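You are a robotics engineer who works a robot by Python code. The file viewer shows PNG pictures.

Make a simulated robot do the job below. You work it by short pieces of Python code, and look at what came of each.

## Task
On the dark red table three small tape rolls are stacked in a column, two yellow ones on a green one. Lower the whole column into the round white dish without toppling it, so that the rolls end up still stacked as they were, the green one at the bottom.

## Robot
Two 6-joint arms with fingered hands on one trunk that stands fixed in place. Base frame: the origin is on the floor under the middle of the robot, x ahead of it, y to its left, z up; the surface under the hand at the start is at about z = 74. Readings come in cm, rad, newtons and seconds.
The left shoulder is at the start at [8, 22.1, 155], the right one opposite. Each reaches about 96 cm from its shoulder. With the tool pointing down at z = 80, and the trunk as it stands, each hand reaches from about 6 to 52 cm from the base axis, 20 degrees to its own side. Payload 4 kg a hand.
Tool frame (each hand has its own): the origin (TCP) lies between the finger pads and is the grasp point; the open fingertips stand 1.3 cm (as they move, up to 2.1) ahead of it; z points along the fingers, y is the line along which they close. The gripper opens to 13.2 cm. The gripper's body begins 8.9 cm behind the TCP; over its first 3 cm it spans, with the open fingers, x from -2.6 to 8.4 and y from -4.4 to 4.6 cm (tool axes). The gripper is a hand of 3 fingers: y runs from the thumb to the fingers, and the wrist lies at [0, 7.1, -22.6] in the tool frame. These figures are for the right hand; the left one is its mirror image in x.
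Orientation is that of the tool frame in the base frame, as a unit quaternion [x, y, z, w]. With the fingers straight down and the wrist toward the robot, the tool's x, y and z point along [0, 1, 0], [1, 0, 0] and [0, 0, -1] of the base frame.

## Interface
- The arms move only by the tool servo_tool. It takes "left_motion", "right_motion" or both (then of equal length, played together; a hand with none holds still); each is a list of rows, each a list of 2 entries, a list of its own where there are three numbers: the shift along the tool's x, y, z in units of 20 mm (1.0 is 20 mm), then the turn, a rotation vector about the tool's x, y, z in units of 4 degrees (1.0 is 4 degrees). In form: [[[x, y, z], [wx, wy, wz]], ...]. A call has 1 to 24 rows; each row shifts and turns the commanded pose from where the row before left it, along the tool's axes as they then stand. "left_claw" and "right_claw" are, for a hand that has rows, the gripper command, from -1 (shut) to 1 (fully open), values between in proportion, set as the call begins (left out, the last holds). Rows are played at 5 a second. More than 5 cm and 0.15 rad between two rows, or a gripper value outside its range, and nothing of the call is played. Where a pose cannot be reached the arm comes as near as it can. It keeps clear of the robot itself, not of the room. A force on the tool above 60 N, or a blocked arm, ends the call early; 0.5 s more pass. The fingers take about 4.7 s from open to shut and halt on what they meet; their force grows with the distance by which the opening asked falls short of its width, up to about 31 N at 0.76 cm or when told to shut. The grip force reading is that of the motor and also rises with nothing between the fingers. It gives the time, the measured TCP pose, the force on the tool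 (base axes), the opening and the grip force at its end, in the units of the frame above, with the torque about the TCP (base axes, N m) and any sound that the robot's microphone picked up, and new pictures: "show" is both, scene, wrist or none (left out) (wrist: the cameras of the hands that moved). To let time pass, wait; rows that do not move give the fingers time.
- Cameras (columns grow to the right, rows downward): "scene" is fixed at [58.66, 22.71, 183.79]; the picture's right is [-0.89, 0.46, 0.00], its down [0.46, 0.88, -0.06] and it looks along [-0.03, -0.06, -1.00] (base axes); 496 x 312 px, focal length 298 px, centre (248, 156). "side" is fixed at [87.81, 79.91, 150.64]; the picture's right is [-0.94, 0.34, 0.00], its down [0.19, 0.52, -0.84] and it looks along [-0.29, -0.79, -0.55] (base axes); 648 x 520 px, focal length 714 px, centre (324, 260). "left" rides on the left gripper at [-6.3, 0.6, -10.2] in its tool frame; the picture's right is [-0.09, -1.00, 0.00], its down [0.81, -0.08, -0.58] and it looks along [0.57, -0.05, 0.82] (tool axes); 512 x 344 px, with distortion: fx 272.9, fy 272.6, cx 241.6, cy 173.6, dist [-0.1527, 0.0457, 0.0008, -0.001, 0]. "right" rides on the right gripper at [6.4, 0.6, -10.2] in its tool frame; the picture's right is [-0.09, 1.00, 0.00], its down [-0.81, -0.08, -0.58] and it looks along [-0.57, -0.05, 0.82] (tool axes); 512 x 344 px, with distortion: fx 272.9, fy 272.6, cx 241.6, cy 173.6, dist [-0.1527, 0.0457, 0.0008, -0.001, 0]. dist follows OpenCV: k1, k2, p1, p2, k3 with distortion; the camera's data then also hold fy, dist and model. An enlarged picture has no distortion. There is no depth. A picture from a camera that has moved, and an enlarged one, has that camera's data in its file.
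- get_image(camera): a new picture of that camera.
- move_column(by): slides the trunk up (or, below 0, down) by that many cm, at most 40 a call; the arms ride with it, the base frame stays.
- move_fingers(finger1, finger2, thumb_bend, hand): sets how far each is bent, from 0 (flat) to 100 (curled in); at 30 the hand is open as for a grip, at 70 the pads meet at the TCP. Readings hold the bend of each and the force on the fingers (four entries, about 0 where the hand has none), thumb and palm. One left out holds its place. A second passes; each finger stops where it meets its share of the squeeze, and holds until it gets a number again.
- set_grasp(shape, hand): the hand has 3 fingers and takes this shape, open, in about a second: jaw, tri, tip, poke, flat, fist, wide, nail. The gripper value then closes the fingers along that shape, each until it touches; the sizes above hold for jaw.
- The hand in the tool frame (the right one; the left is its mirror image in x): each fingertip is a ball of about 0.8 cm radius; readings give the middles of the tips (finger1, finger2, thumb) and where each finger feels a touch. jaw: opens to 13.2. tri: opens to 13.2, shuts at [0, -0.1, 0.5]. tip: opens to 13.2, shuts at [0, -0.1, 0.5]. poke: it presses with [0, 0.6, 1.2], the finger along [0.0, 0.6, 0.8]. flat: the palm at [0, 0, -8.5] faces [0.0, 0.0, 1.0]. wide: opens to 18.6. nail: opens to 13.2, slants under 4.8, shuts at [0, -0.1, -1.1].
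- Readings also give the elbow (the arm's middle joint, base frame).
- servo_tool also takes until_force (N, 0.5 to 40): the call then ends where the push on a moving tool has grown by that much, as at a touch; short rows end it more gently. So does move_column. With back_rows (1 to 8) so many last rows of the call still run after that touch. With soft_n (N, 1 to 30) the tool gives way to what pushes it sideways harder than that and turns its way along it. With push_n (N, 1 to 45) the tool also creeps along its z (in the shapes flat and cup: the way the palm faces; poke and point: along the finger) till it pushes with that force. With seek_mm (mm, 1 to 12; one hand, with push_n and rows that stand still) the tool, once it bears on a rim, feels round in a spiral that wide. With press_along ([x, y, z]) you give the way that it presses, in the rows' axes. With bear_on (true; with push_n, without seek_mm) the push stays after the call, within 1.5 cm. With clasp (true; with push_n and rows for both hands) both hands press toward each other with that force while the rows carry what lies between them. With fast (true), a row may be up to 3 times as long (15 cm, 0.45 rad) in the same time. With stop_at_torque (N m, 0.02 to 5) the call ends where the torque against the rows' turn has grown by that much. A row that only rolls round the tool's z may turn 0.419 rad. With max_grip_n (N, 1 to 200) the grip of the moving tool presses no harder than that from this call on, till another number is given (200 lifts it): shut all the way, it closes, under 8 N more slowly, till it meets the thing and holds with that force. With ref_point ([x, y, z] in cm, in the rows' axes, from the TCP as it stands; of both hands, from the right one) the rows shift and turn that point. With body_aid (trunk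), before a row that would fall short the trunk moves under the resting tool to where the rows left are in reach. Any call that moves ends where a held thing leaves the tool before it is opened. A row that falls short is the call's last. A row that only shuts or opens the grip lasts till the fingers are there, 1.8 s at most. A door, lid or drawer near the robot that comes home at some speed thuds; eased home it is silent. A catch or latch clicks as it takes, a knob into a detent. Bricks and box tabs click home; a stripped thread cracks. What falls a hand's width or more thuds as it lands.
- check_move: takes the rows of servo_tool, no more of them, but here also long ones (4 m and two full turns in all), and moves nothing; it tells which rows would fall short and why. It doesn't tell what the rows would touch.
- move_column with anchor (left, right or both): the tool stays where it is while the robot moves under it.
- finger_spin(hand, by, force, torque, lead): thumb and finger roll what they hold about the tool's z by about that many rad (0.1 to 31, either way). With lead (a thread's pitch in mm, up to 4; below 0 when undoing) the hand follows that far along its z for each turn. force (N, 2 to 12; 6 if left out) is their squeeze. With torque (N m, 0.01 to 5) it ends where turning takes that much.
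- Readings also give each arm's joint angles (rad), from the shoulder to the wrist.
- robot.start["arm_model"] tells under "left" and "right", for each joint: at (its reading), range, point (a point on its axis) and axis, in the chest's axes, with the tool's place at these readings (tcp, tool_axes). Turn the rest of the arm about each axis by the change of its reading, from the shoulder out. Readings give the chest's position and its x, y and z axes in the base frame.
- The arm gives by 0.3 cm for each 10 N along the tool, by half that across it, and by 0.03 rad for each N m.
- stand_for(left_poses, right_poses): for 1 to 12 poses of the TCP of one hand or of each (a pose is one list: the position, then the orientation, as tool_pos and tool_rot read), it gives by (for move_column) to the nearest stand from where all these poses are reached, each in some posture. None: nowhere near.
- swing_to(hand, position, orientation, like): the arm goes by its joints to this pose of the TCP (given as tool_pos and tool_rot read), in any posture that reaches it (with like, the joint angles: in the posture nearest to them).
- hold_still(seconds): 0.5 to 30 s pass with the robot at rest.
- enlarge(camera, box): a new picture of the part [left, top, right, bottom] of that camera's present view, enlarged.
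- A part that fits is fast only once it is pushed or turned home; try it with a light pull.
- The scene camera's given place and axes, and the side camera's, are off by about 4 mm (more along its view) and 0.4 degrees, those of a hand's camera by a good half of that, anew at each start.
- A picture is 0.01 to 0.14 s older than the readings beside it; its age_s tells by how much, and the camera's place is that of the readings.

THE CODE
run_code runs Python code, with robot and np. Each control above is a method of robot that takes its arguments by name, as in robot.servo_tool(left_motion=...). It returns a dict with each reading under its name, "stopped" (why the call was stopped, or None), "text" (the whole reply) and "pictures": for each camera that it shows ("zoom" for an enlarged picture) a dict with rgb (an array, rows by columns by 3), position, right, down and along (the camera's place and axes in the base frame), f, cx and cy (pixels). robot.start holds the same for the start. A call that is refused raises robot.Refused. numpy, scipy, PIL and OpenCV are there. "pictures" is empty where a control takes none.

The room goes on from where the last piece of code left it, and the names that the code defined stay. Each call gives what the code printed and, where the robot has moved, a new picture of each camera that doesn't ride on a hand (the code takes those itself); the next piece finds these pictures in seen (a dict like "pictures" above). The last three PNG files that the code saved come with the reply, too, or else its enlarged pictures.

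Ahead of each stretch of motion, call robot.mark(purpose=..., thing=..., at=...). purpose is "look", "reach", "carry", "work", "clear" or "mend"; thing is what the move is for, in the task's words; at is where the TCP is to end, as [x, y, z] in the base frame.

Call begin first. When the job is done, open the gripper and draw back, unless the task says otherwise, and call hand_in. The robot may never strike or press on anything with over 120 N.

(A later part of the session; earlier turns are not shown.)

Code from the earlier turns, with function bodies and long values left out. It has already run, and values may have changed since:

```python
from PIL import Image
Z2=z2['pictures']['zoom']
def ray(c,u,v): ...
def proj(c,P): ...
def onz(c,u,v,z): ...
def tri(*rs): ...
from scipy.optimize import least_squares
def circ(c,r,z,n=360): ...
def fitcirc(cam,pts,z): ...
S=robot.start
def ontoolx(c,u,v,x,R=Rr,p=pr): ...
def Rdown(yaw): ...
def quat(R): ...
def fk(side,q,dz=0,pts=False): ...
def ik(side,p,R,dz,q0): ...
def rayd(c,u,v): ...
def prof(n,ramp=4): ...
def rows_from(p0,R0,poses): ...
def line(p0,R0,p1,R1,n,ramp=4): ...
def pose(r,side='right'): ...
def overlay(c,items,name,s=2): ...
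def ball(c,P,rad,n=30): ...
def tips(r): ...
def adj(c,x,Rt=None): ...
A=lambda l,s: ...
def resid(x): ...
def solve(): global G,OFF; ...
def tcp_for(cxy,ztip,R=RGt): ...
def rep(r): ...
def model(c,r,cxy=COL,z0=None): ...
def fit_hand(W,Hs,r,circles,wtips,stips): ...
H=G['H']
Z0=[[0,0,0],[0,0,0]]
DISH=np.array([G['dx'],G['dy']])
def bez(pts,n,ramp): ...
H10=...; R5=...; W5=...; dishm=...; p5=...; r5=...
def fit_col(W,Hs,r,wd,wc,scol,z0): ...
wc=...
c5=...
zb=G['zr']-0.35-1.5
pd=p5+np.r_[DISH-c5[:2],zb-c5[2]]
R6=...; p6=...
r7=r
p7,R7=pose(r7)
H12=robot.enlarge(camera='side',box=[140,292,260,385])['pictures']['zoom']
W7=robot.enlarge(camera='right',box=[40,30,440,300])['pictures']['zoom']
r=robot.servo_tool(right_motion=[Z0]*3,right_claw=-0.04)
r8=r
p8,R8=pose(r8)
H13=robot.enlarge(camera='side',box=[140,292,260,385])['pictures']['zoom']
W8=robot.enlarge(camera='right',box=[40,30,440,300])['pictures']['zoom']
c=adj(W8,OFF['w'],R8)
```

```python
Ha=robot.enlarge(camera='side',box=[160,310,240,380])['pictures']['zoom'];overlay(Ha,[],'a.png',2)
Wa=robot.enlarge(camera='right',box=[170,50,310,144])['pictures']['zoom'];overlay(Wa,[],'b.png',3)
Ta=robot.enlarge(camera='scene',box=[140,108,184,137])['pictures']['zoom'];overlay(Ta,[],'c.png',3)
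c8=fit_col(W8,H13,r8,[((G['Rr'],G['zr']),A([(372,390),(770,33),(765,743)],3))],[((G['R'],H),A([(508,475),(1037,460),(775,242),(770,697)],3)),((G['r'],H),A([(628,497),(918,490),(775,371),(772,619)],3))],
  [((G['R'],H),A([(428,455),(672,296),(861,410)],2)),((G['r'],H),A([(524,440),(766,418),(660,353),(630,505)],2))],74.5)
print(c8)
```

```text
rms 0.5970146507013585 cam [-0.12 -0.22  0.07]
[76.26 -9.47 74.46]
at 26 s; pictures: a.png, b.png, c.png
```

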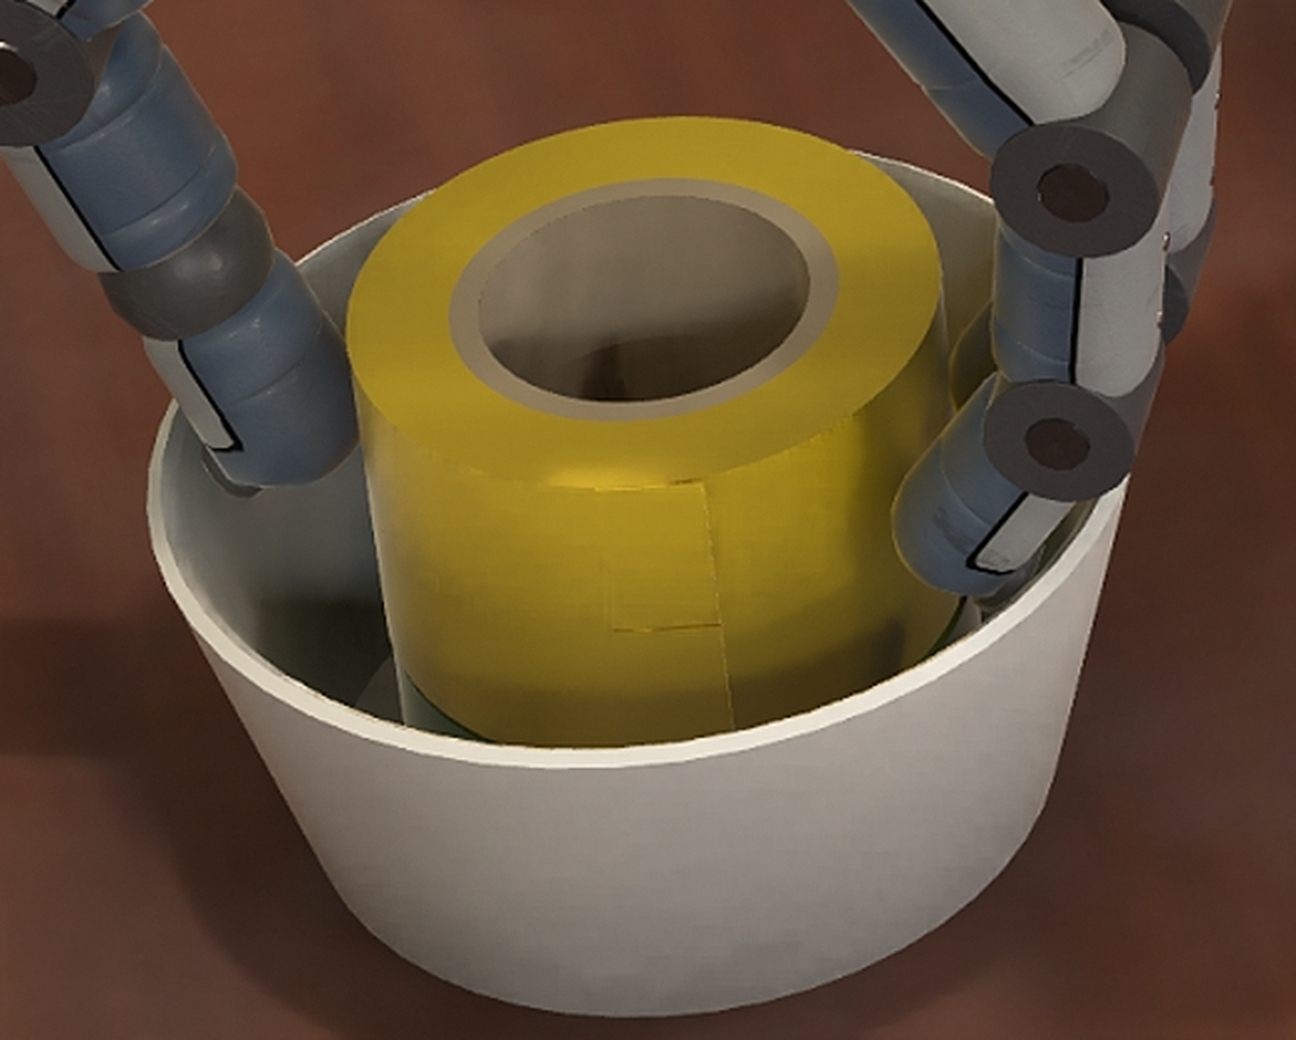

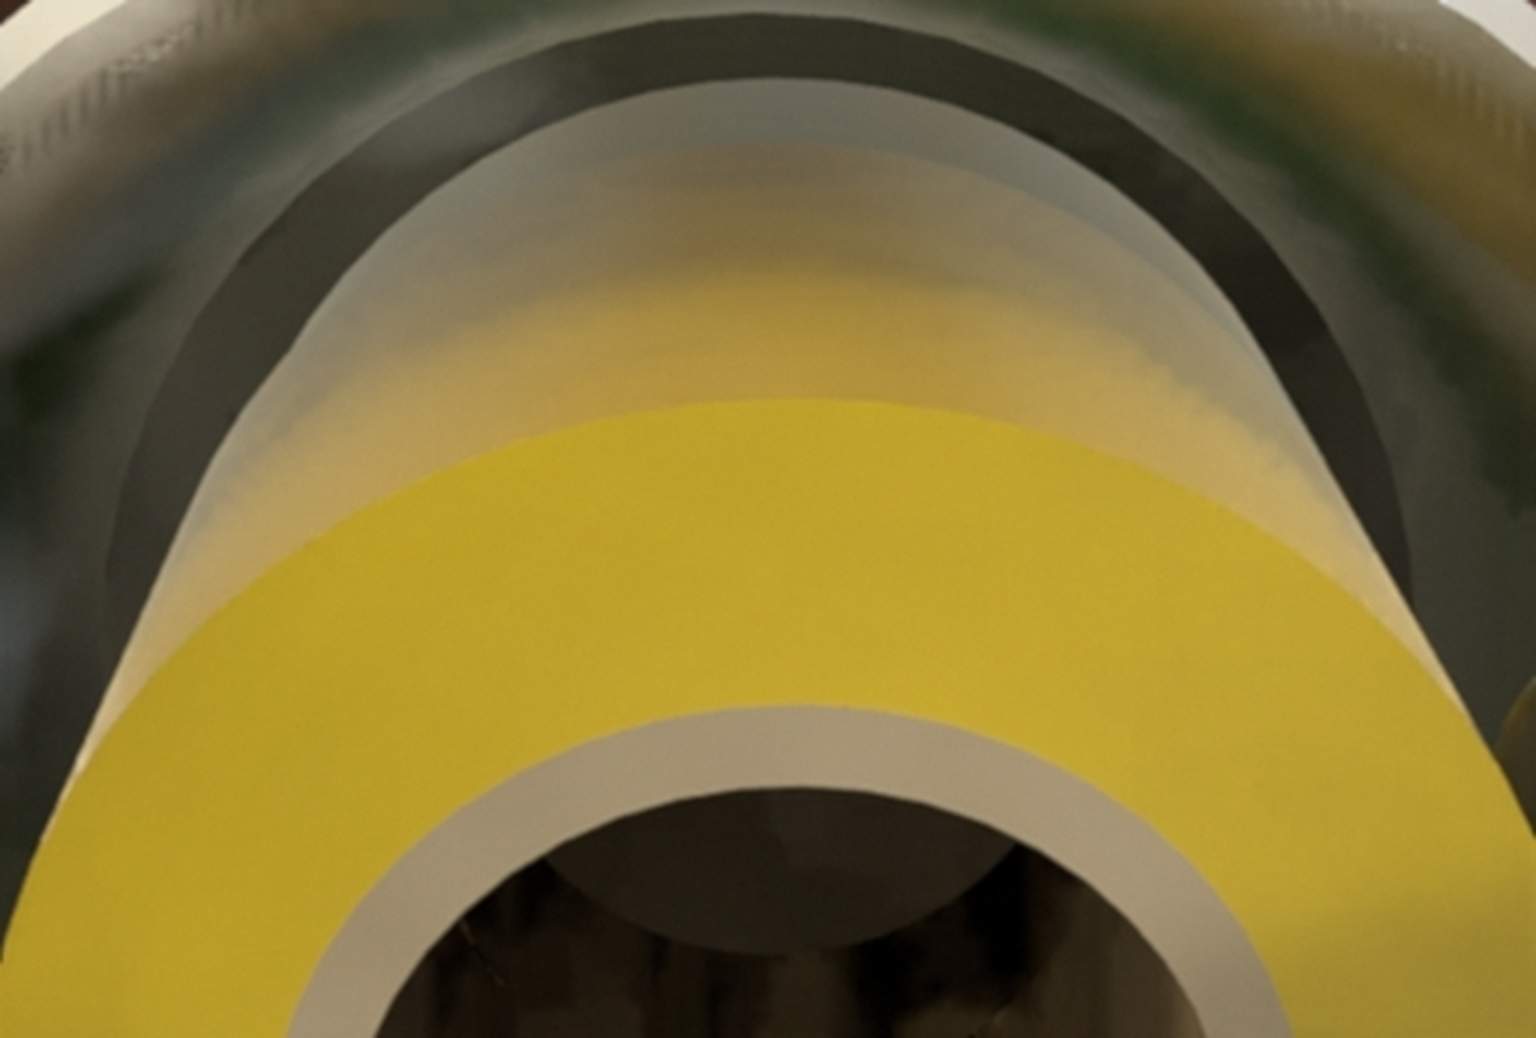

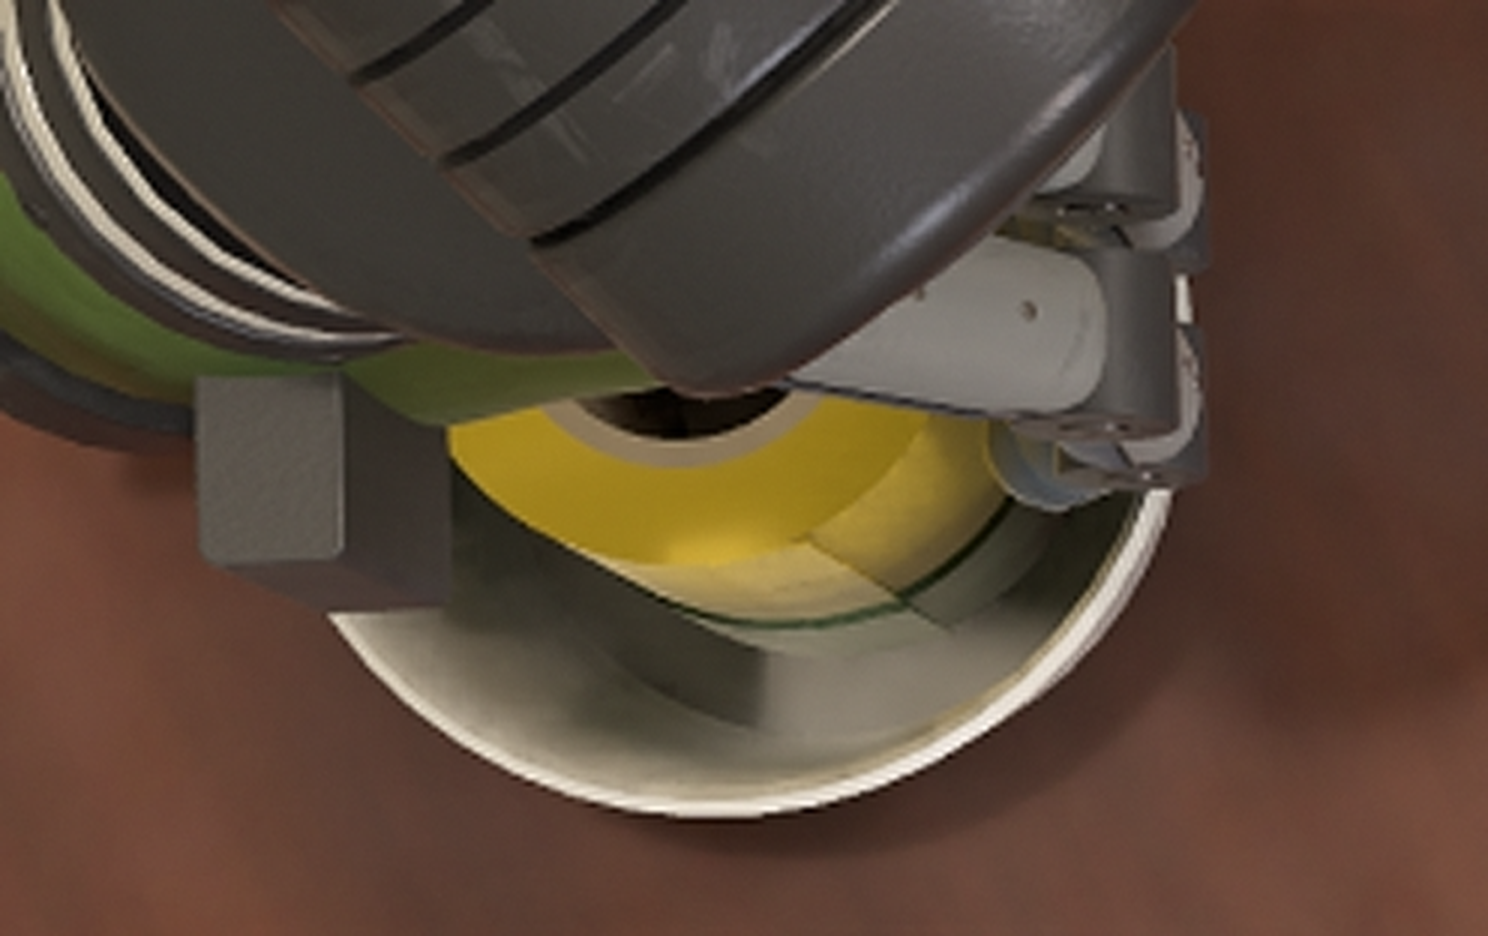

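```python
robot.mark(purpose='clear',thing='column of tape rolls',at=[74.5,-9.3,91])
r=robot.servo_tool(right_motion=rows_from(p8,R8,[(p8+[0,0,h],R8) for h in (0.15,0.35,0.6,0.9)]))
rep(r);print(r.get('right_touch'));r9=r;p9,R9=pose(r9)
if max(r['right_finger forces'])<0.4 and not r['stopped']:
    path=bez([p9,p9+[0,0,5],p9+[-0.5,-0.1,8],[74.5,-9.3,91]],14,4)
    r=robot.servo_tool(right_motion=rows_from(p9,R9,[(p,R9) for p in path]),right_claw=1)
    rep(r);r10=r
Hb=robot.enlarge(camera='side',box=[150,305,250,395])['pictures']['zoom']
c=adj(Hb,OFF['side']);overlay(c,dishm()[:1],'a.png',2)
Wb=robot.enlarge(camera='right',box=[110,0,340,155])['pictures']['zoom'];overlay(Wb,[],'b.png',3)
Tb=robot.enlarge(camera='scene',box=[133,100,189,136])['pictures']['zoom'];overlay(Tb,[],'c.png',2)
```

```text
None {'tool_pos': [76.49, -8.93, 80.0], 'tool_rot': [-0.535, 0.845, 0.009, -0.008], 'ft_force': [-0.3, -0.7, 0.8], 'moment': [0.04, 0.01, -0.04], 'grip_width': 5.82, 'gripper_force': 0.1, 'bend': [52.0, 51.0, 53.0], 'finger forces': [0.4, 0.0, 0.0, 0.1, 0.4, 0.1], 'fingertips': [[1.2, 3.82, 0.48], [-1.16, 3.92, 0.51], [0.04, -3.69, 0.39]]} 27.8 []
[[ 72.51  -8.38  79.62]
 [ 73.43  -6.2   79.58]
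 [ 79.8  -10.54  79.52]]
[[0.96, 3.05, 0.52], None, [0.15, -2.79, 0.41]]
at 28 s; pictures: scene, side, a.png, b.png, c.png
```

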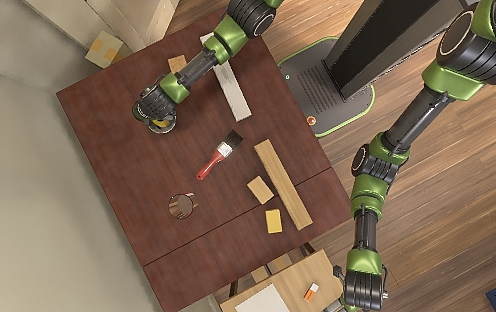

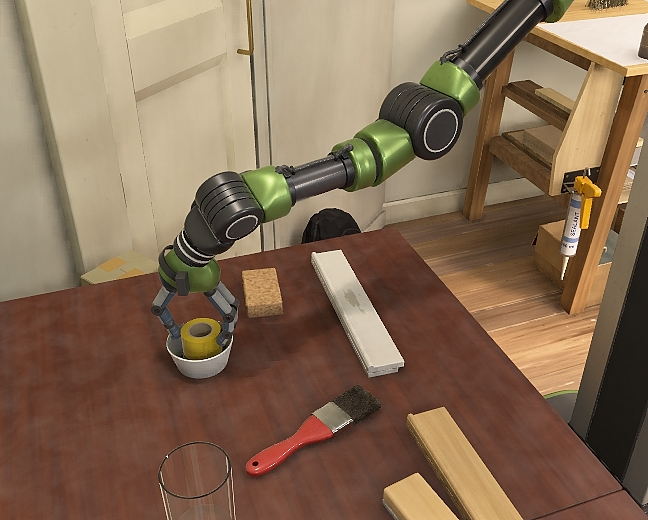

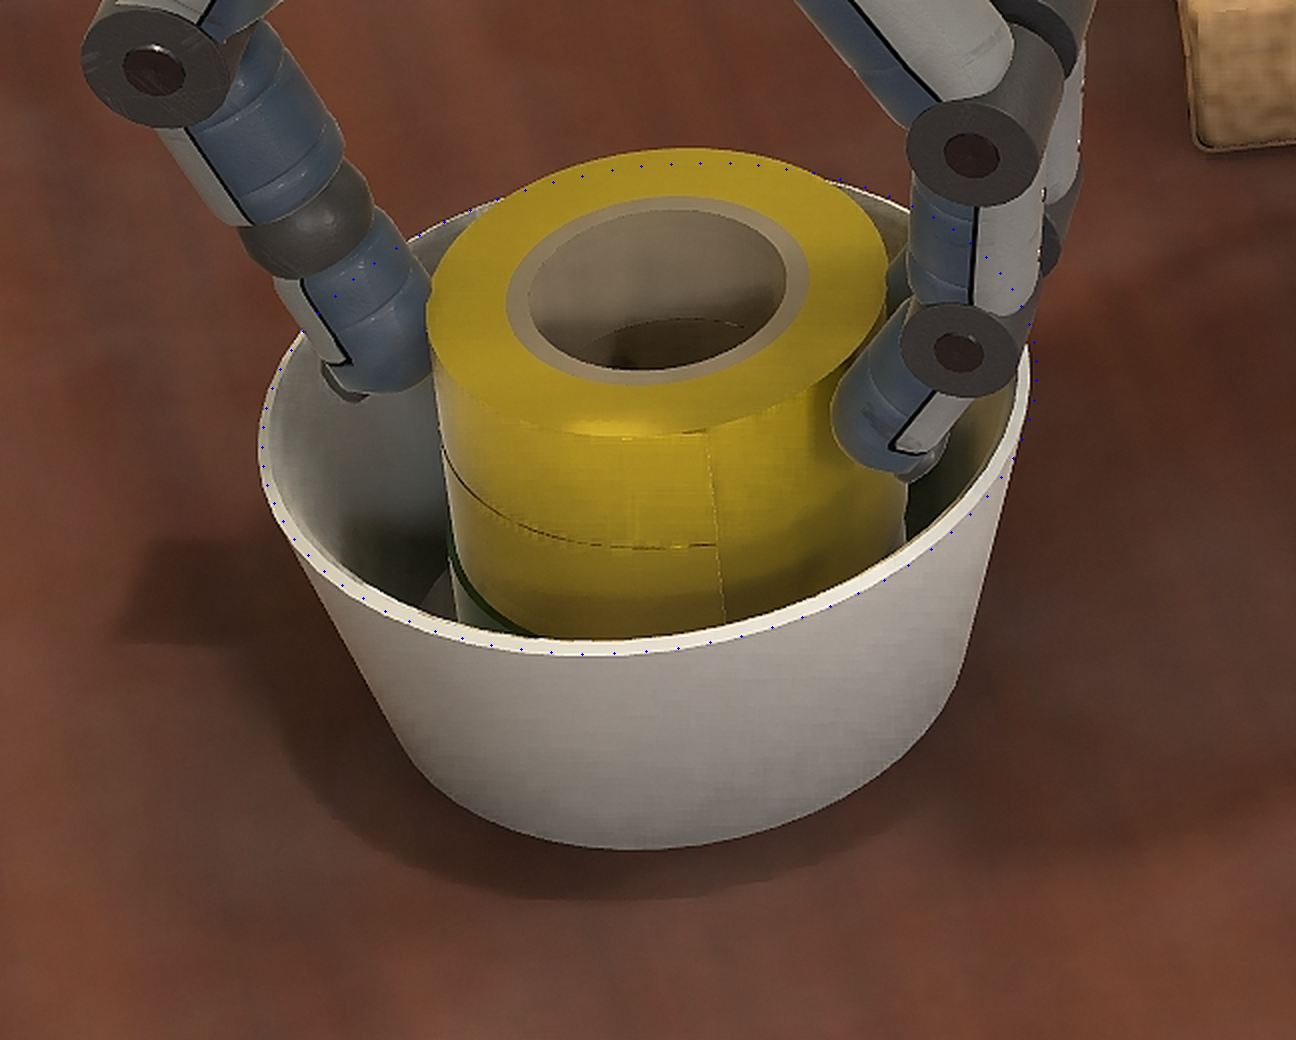

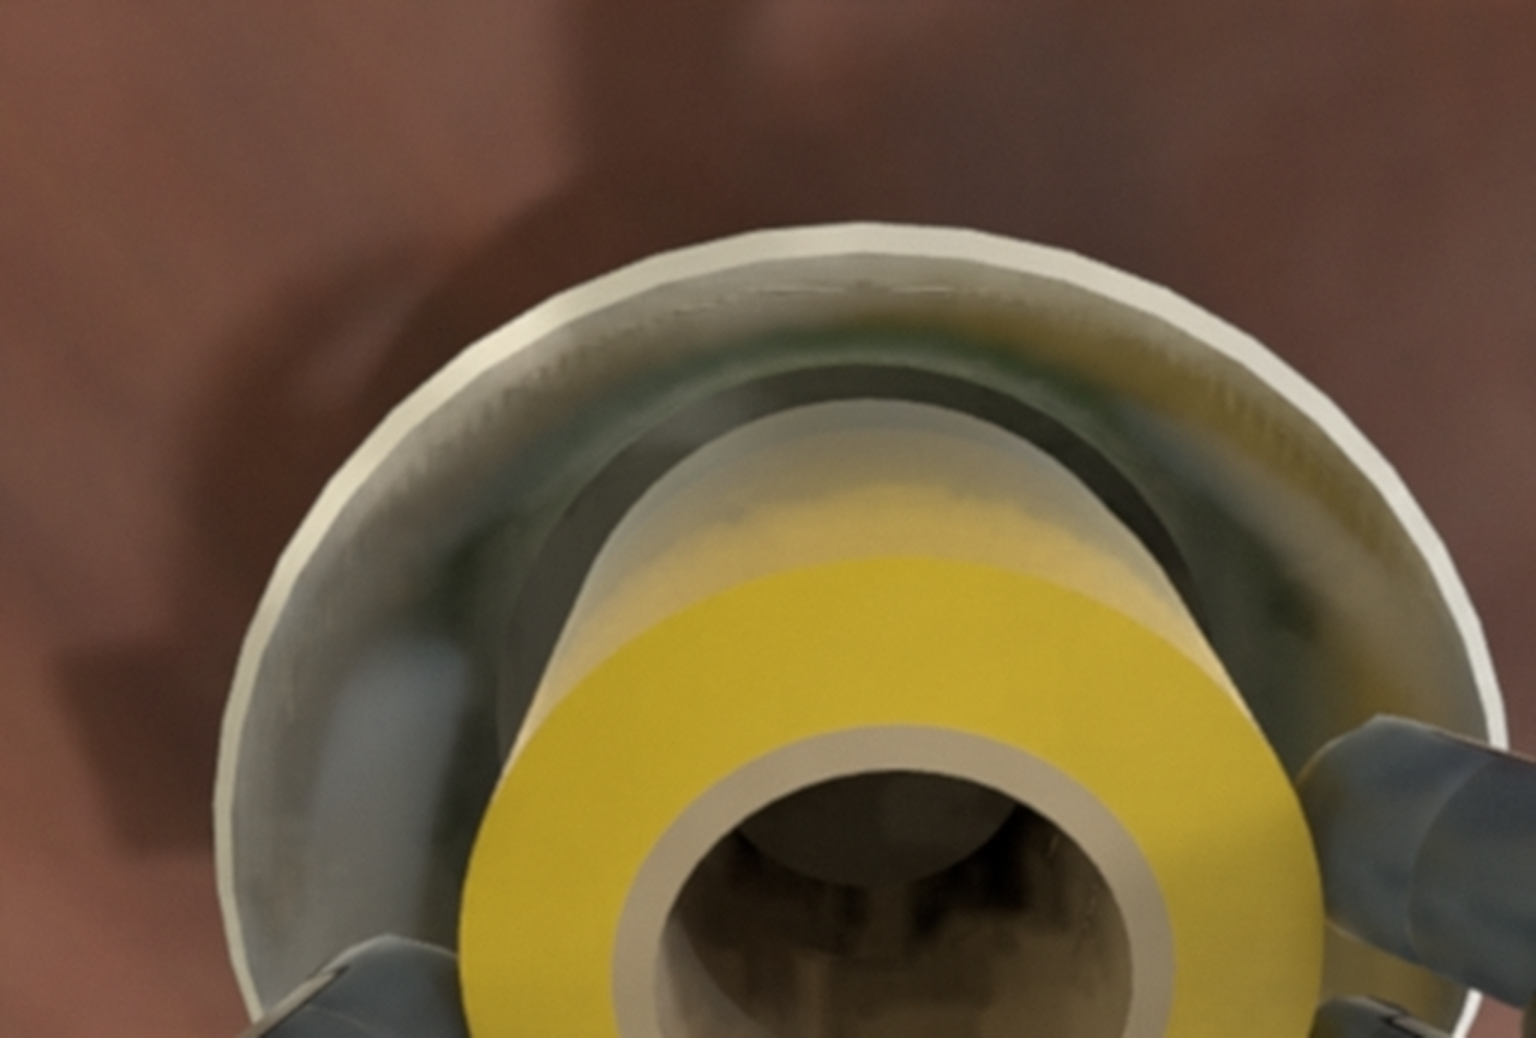

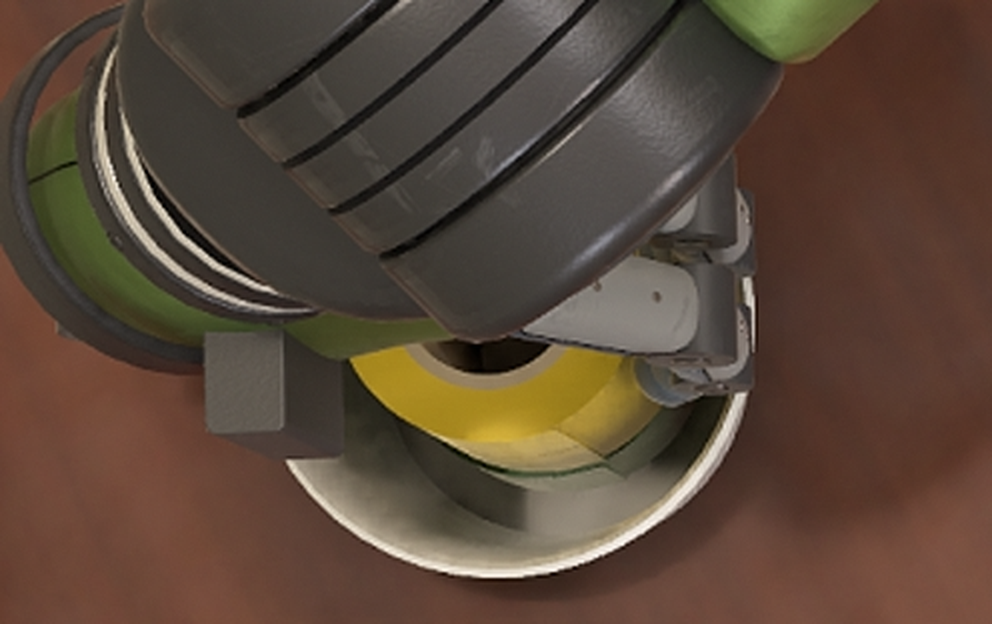

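```python
robot.mark(purpose='clear',thing='column of tape rolls',at=[74.5,-9.3,91])
path=[p9]+bez([p9,p9+[0,0,5],p9+[-0.5,-0.1,8],[74.5,-9.3,91]],14,5)
r=robot.servo_tool(right_motion=rows_from(p9,R9,[(p,R9) for p in path]),right_claw=1)
rep(r);r10=r;p10,R10=pose(r10)
Hb=robot.enlarge(camera='side',box=[150,305,250,395])['pictures']['zoom']
c=adj(Hb,OFF['side']);overlay(c,dishm()[:1],'a.png',2)
Wb=robot.enlarge(camera='right',box=[100,10,340,170])['pictures']['zoom'];overlay(Wb,[],'b.png',3)
Tb=robot.enlarge(camera='scene',box=[133,100,189,136])['pictures']['zoom'];overlay(Tb,[],'c.png',2)
```

```text
None {'tool_pos': [74.52, -9.42, 90.96], 'tool_rot': [-0.535, 0.845, 0.009, -0.007], 'ft_force': [0.2, -0.8, -0.2], 'moment': [-0.01, 0.03, -0.04], 'grip_width': 13.17, 'gripper_force': 0.1, 'bend': [30.0, 30.0, 30.0], 'finger forces': [0.0, 0.0, 0.1, 0.0, 0.0, 0.1], 'fingertips': [[1.21, 7.38, 0.47], [-1.27, 7.45, 0.54], [-0.05, -7.54, 0.37]]} 32.0 []
[[ 67.32  -7.35  90.66]
 [ 68.32  -5.08  90.59]
 [ 81.35 -12.6   90.42]]
at 32 s; pictures: scene, side, a.png, b.png, c.png
```

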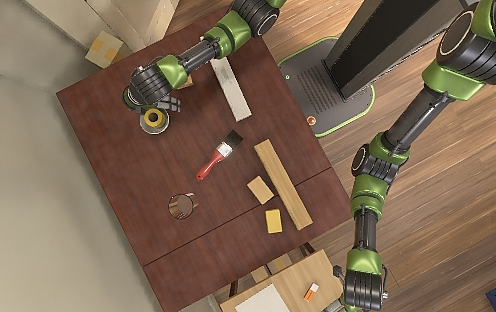

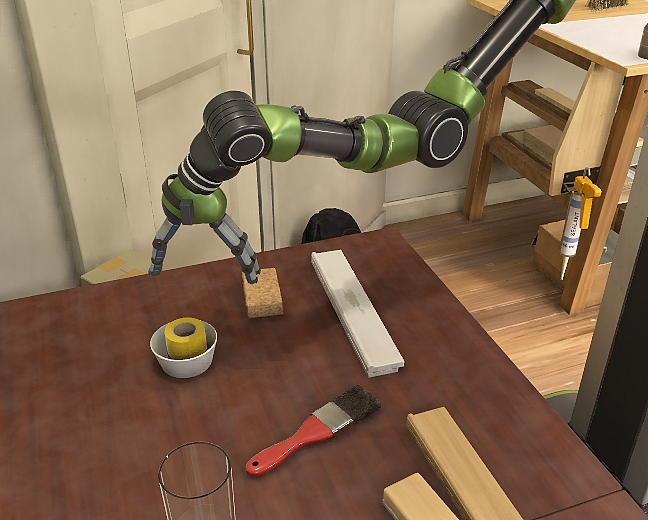

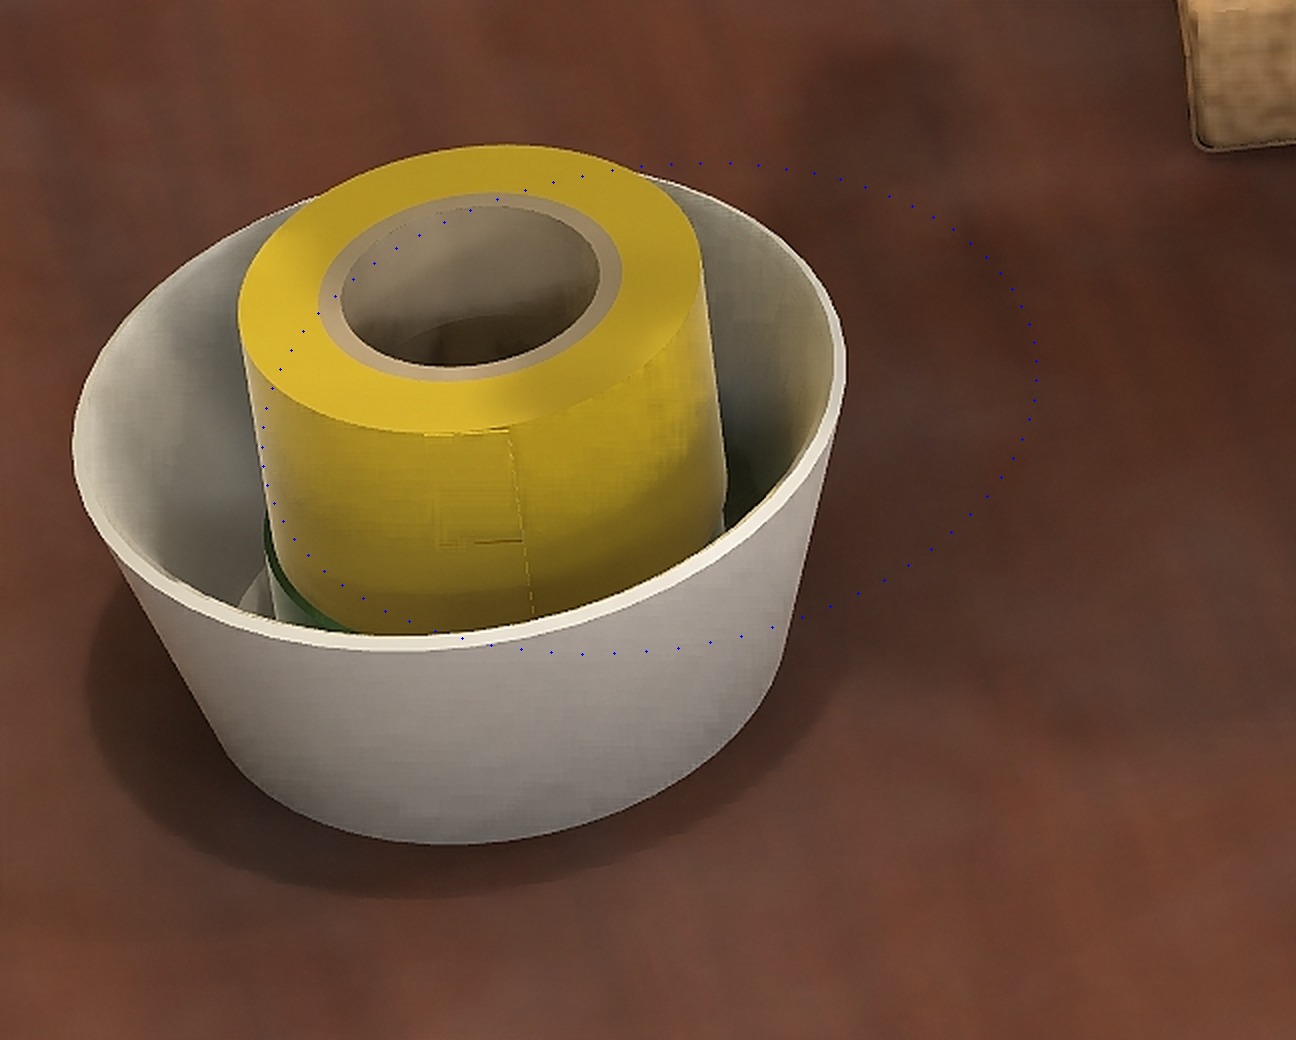

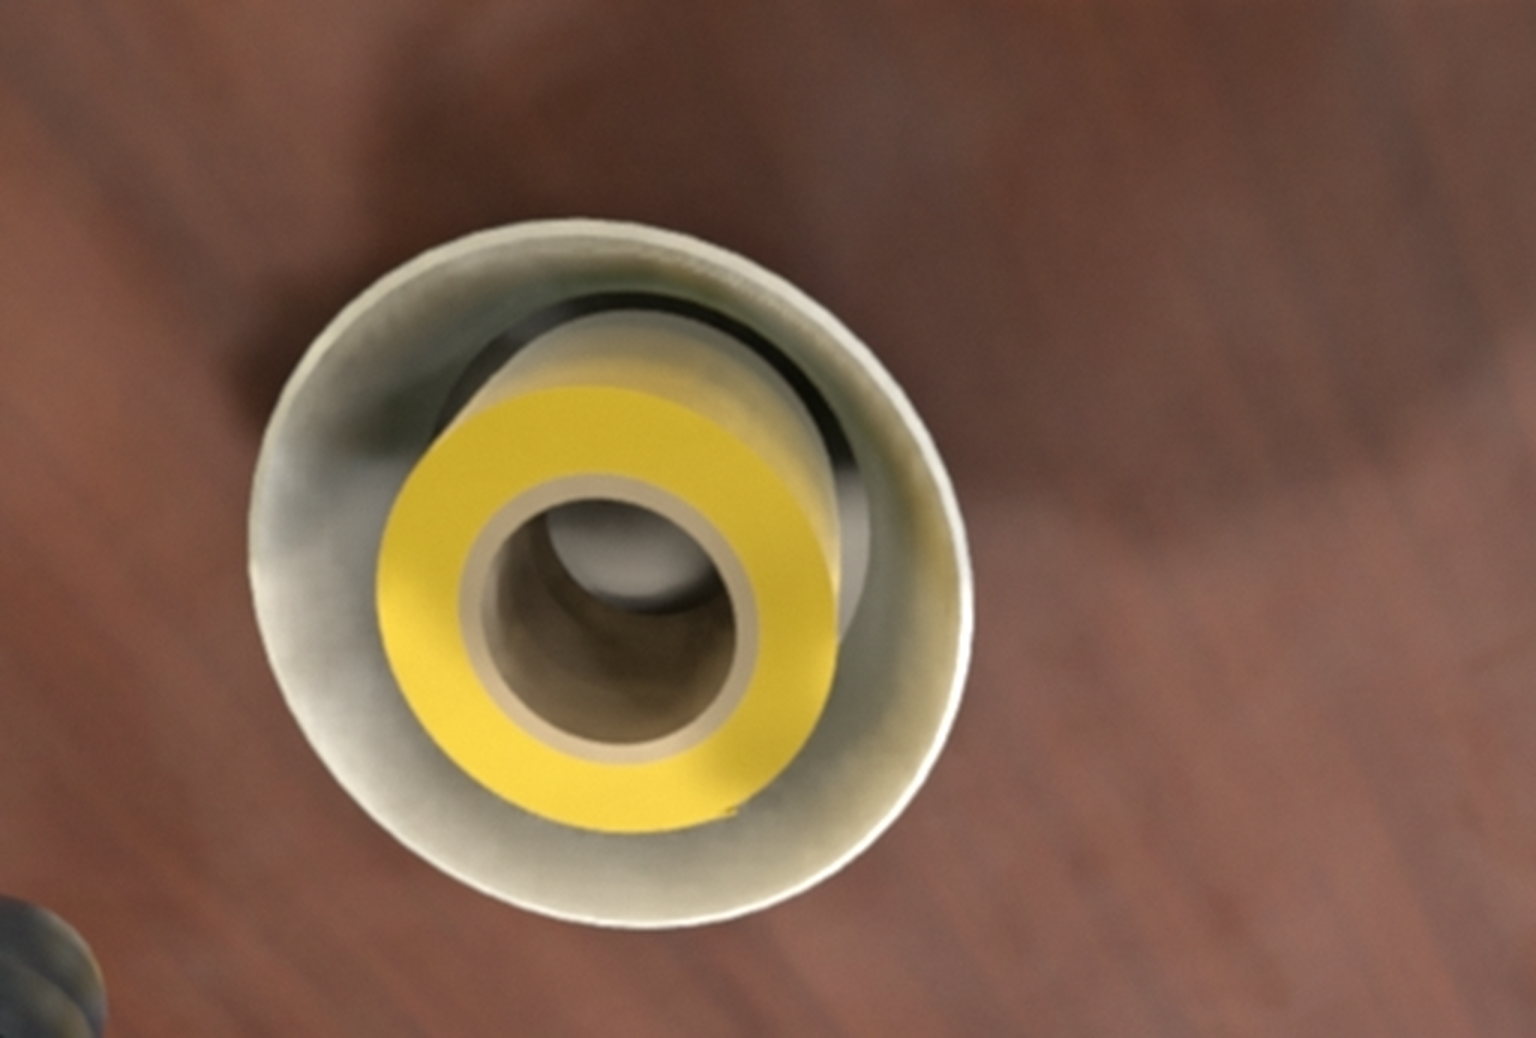

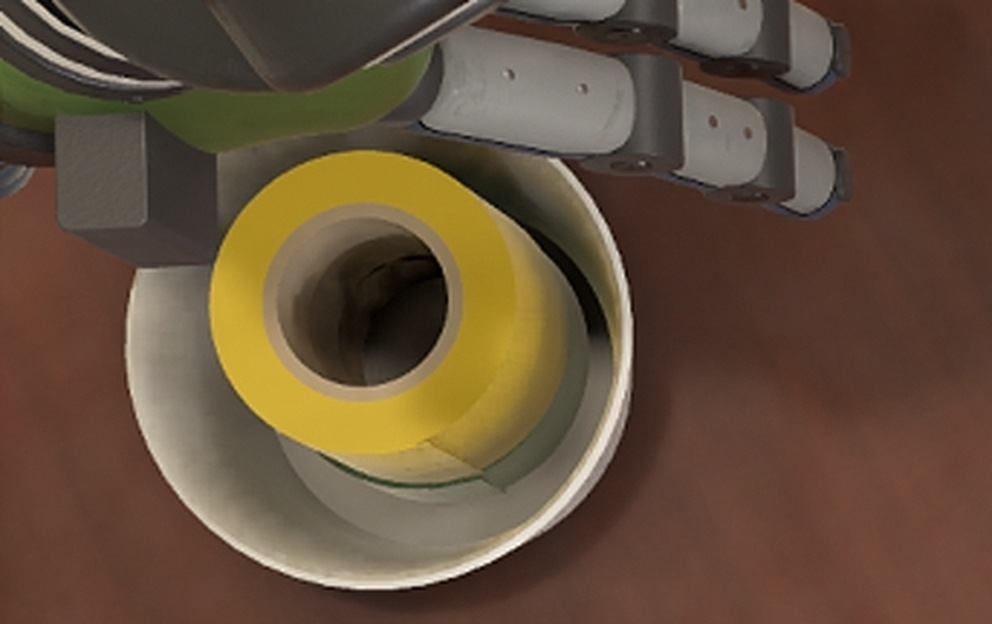

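```python
cs=adj(Hb,OFF['side']);ct=adj(Tb,OFF['scene'])
d1,_=fitcirc(cs,A([(72,447),(847,365),(400,651)],2),G['zr']);d2,_=fitcirc(ct,A([(125,340),(633,335),(377,590)],2),G['zr'])
print('dish',d1,d2,'shift',np.linalg.norm(d1[:2]-DISH),np.linalg.norm(d2[:2]-DISH))
top,res=tri(ray(cs,470/2,287/2),ray(ct,363/2,302/2));print('column top',top,res,'expected z',G['zf']+H)
e0=onz(adj(Z2,OFF['side']),707/2,432/2,top[2])-onz(adj(Z2,OFF['side']),657/2,290/2,top[2]);e1=onz(cs,508/2,428/2,top[2])-top
print('turn during the slide (tape end), deg',np.degrees(np.arctan2(e1[1],e1[0])-np.arctan2(e0[1],e0[0])))
a=S['pictures']['side']['rgb'].astype(int);b=robot.get_image(camera='side')['pictures']['side']['rgb'].astype(int)
Image.fromarray(np.clip(np.abs(a-b)*2,0,255).astype('uint8')).save('a.png')
```

```text
dish [ 78.84 -10.02   5.21] [ 78.83 -10.03   5.22] shift 2.597630595282342 2.599360544936135
column top [ 78.49 -10.35  80.12] [np.float64(0.0020005503340944308), np.float64(0.0020005503341122503)] expected z 79.99499616601221
turn during the slide (tape end), deg -1.7135066437897022
at 32 s; pictures: a.png
```

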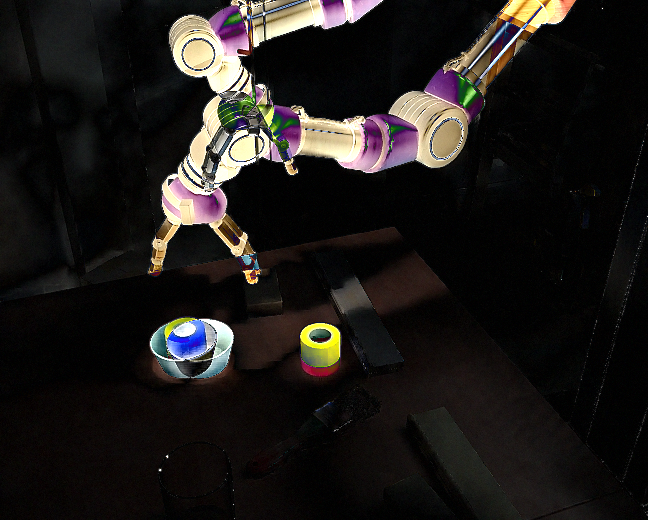

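Request:
hand_in()

```text
Handed in.
```

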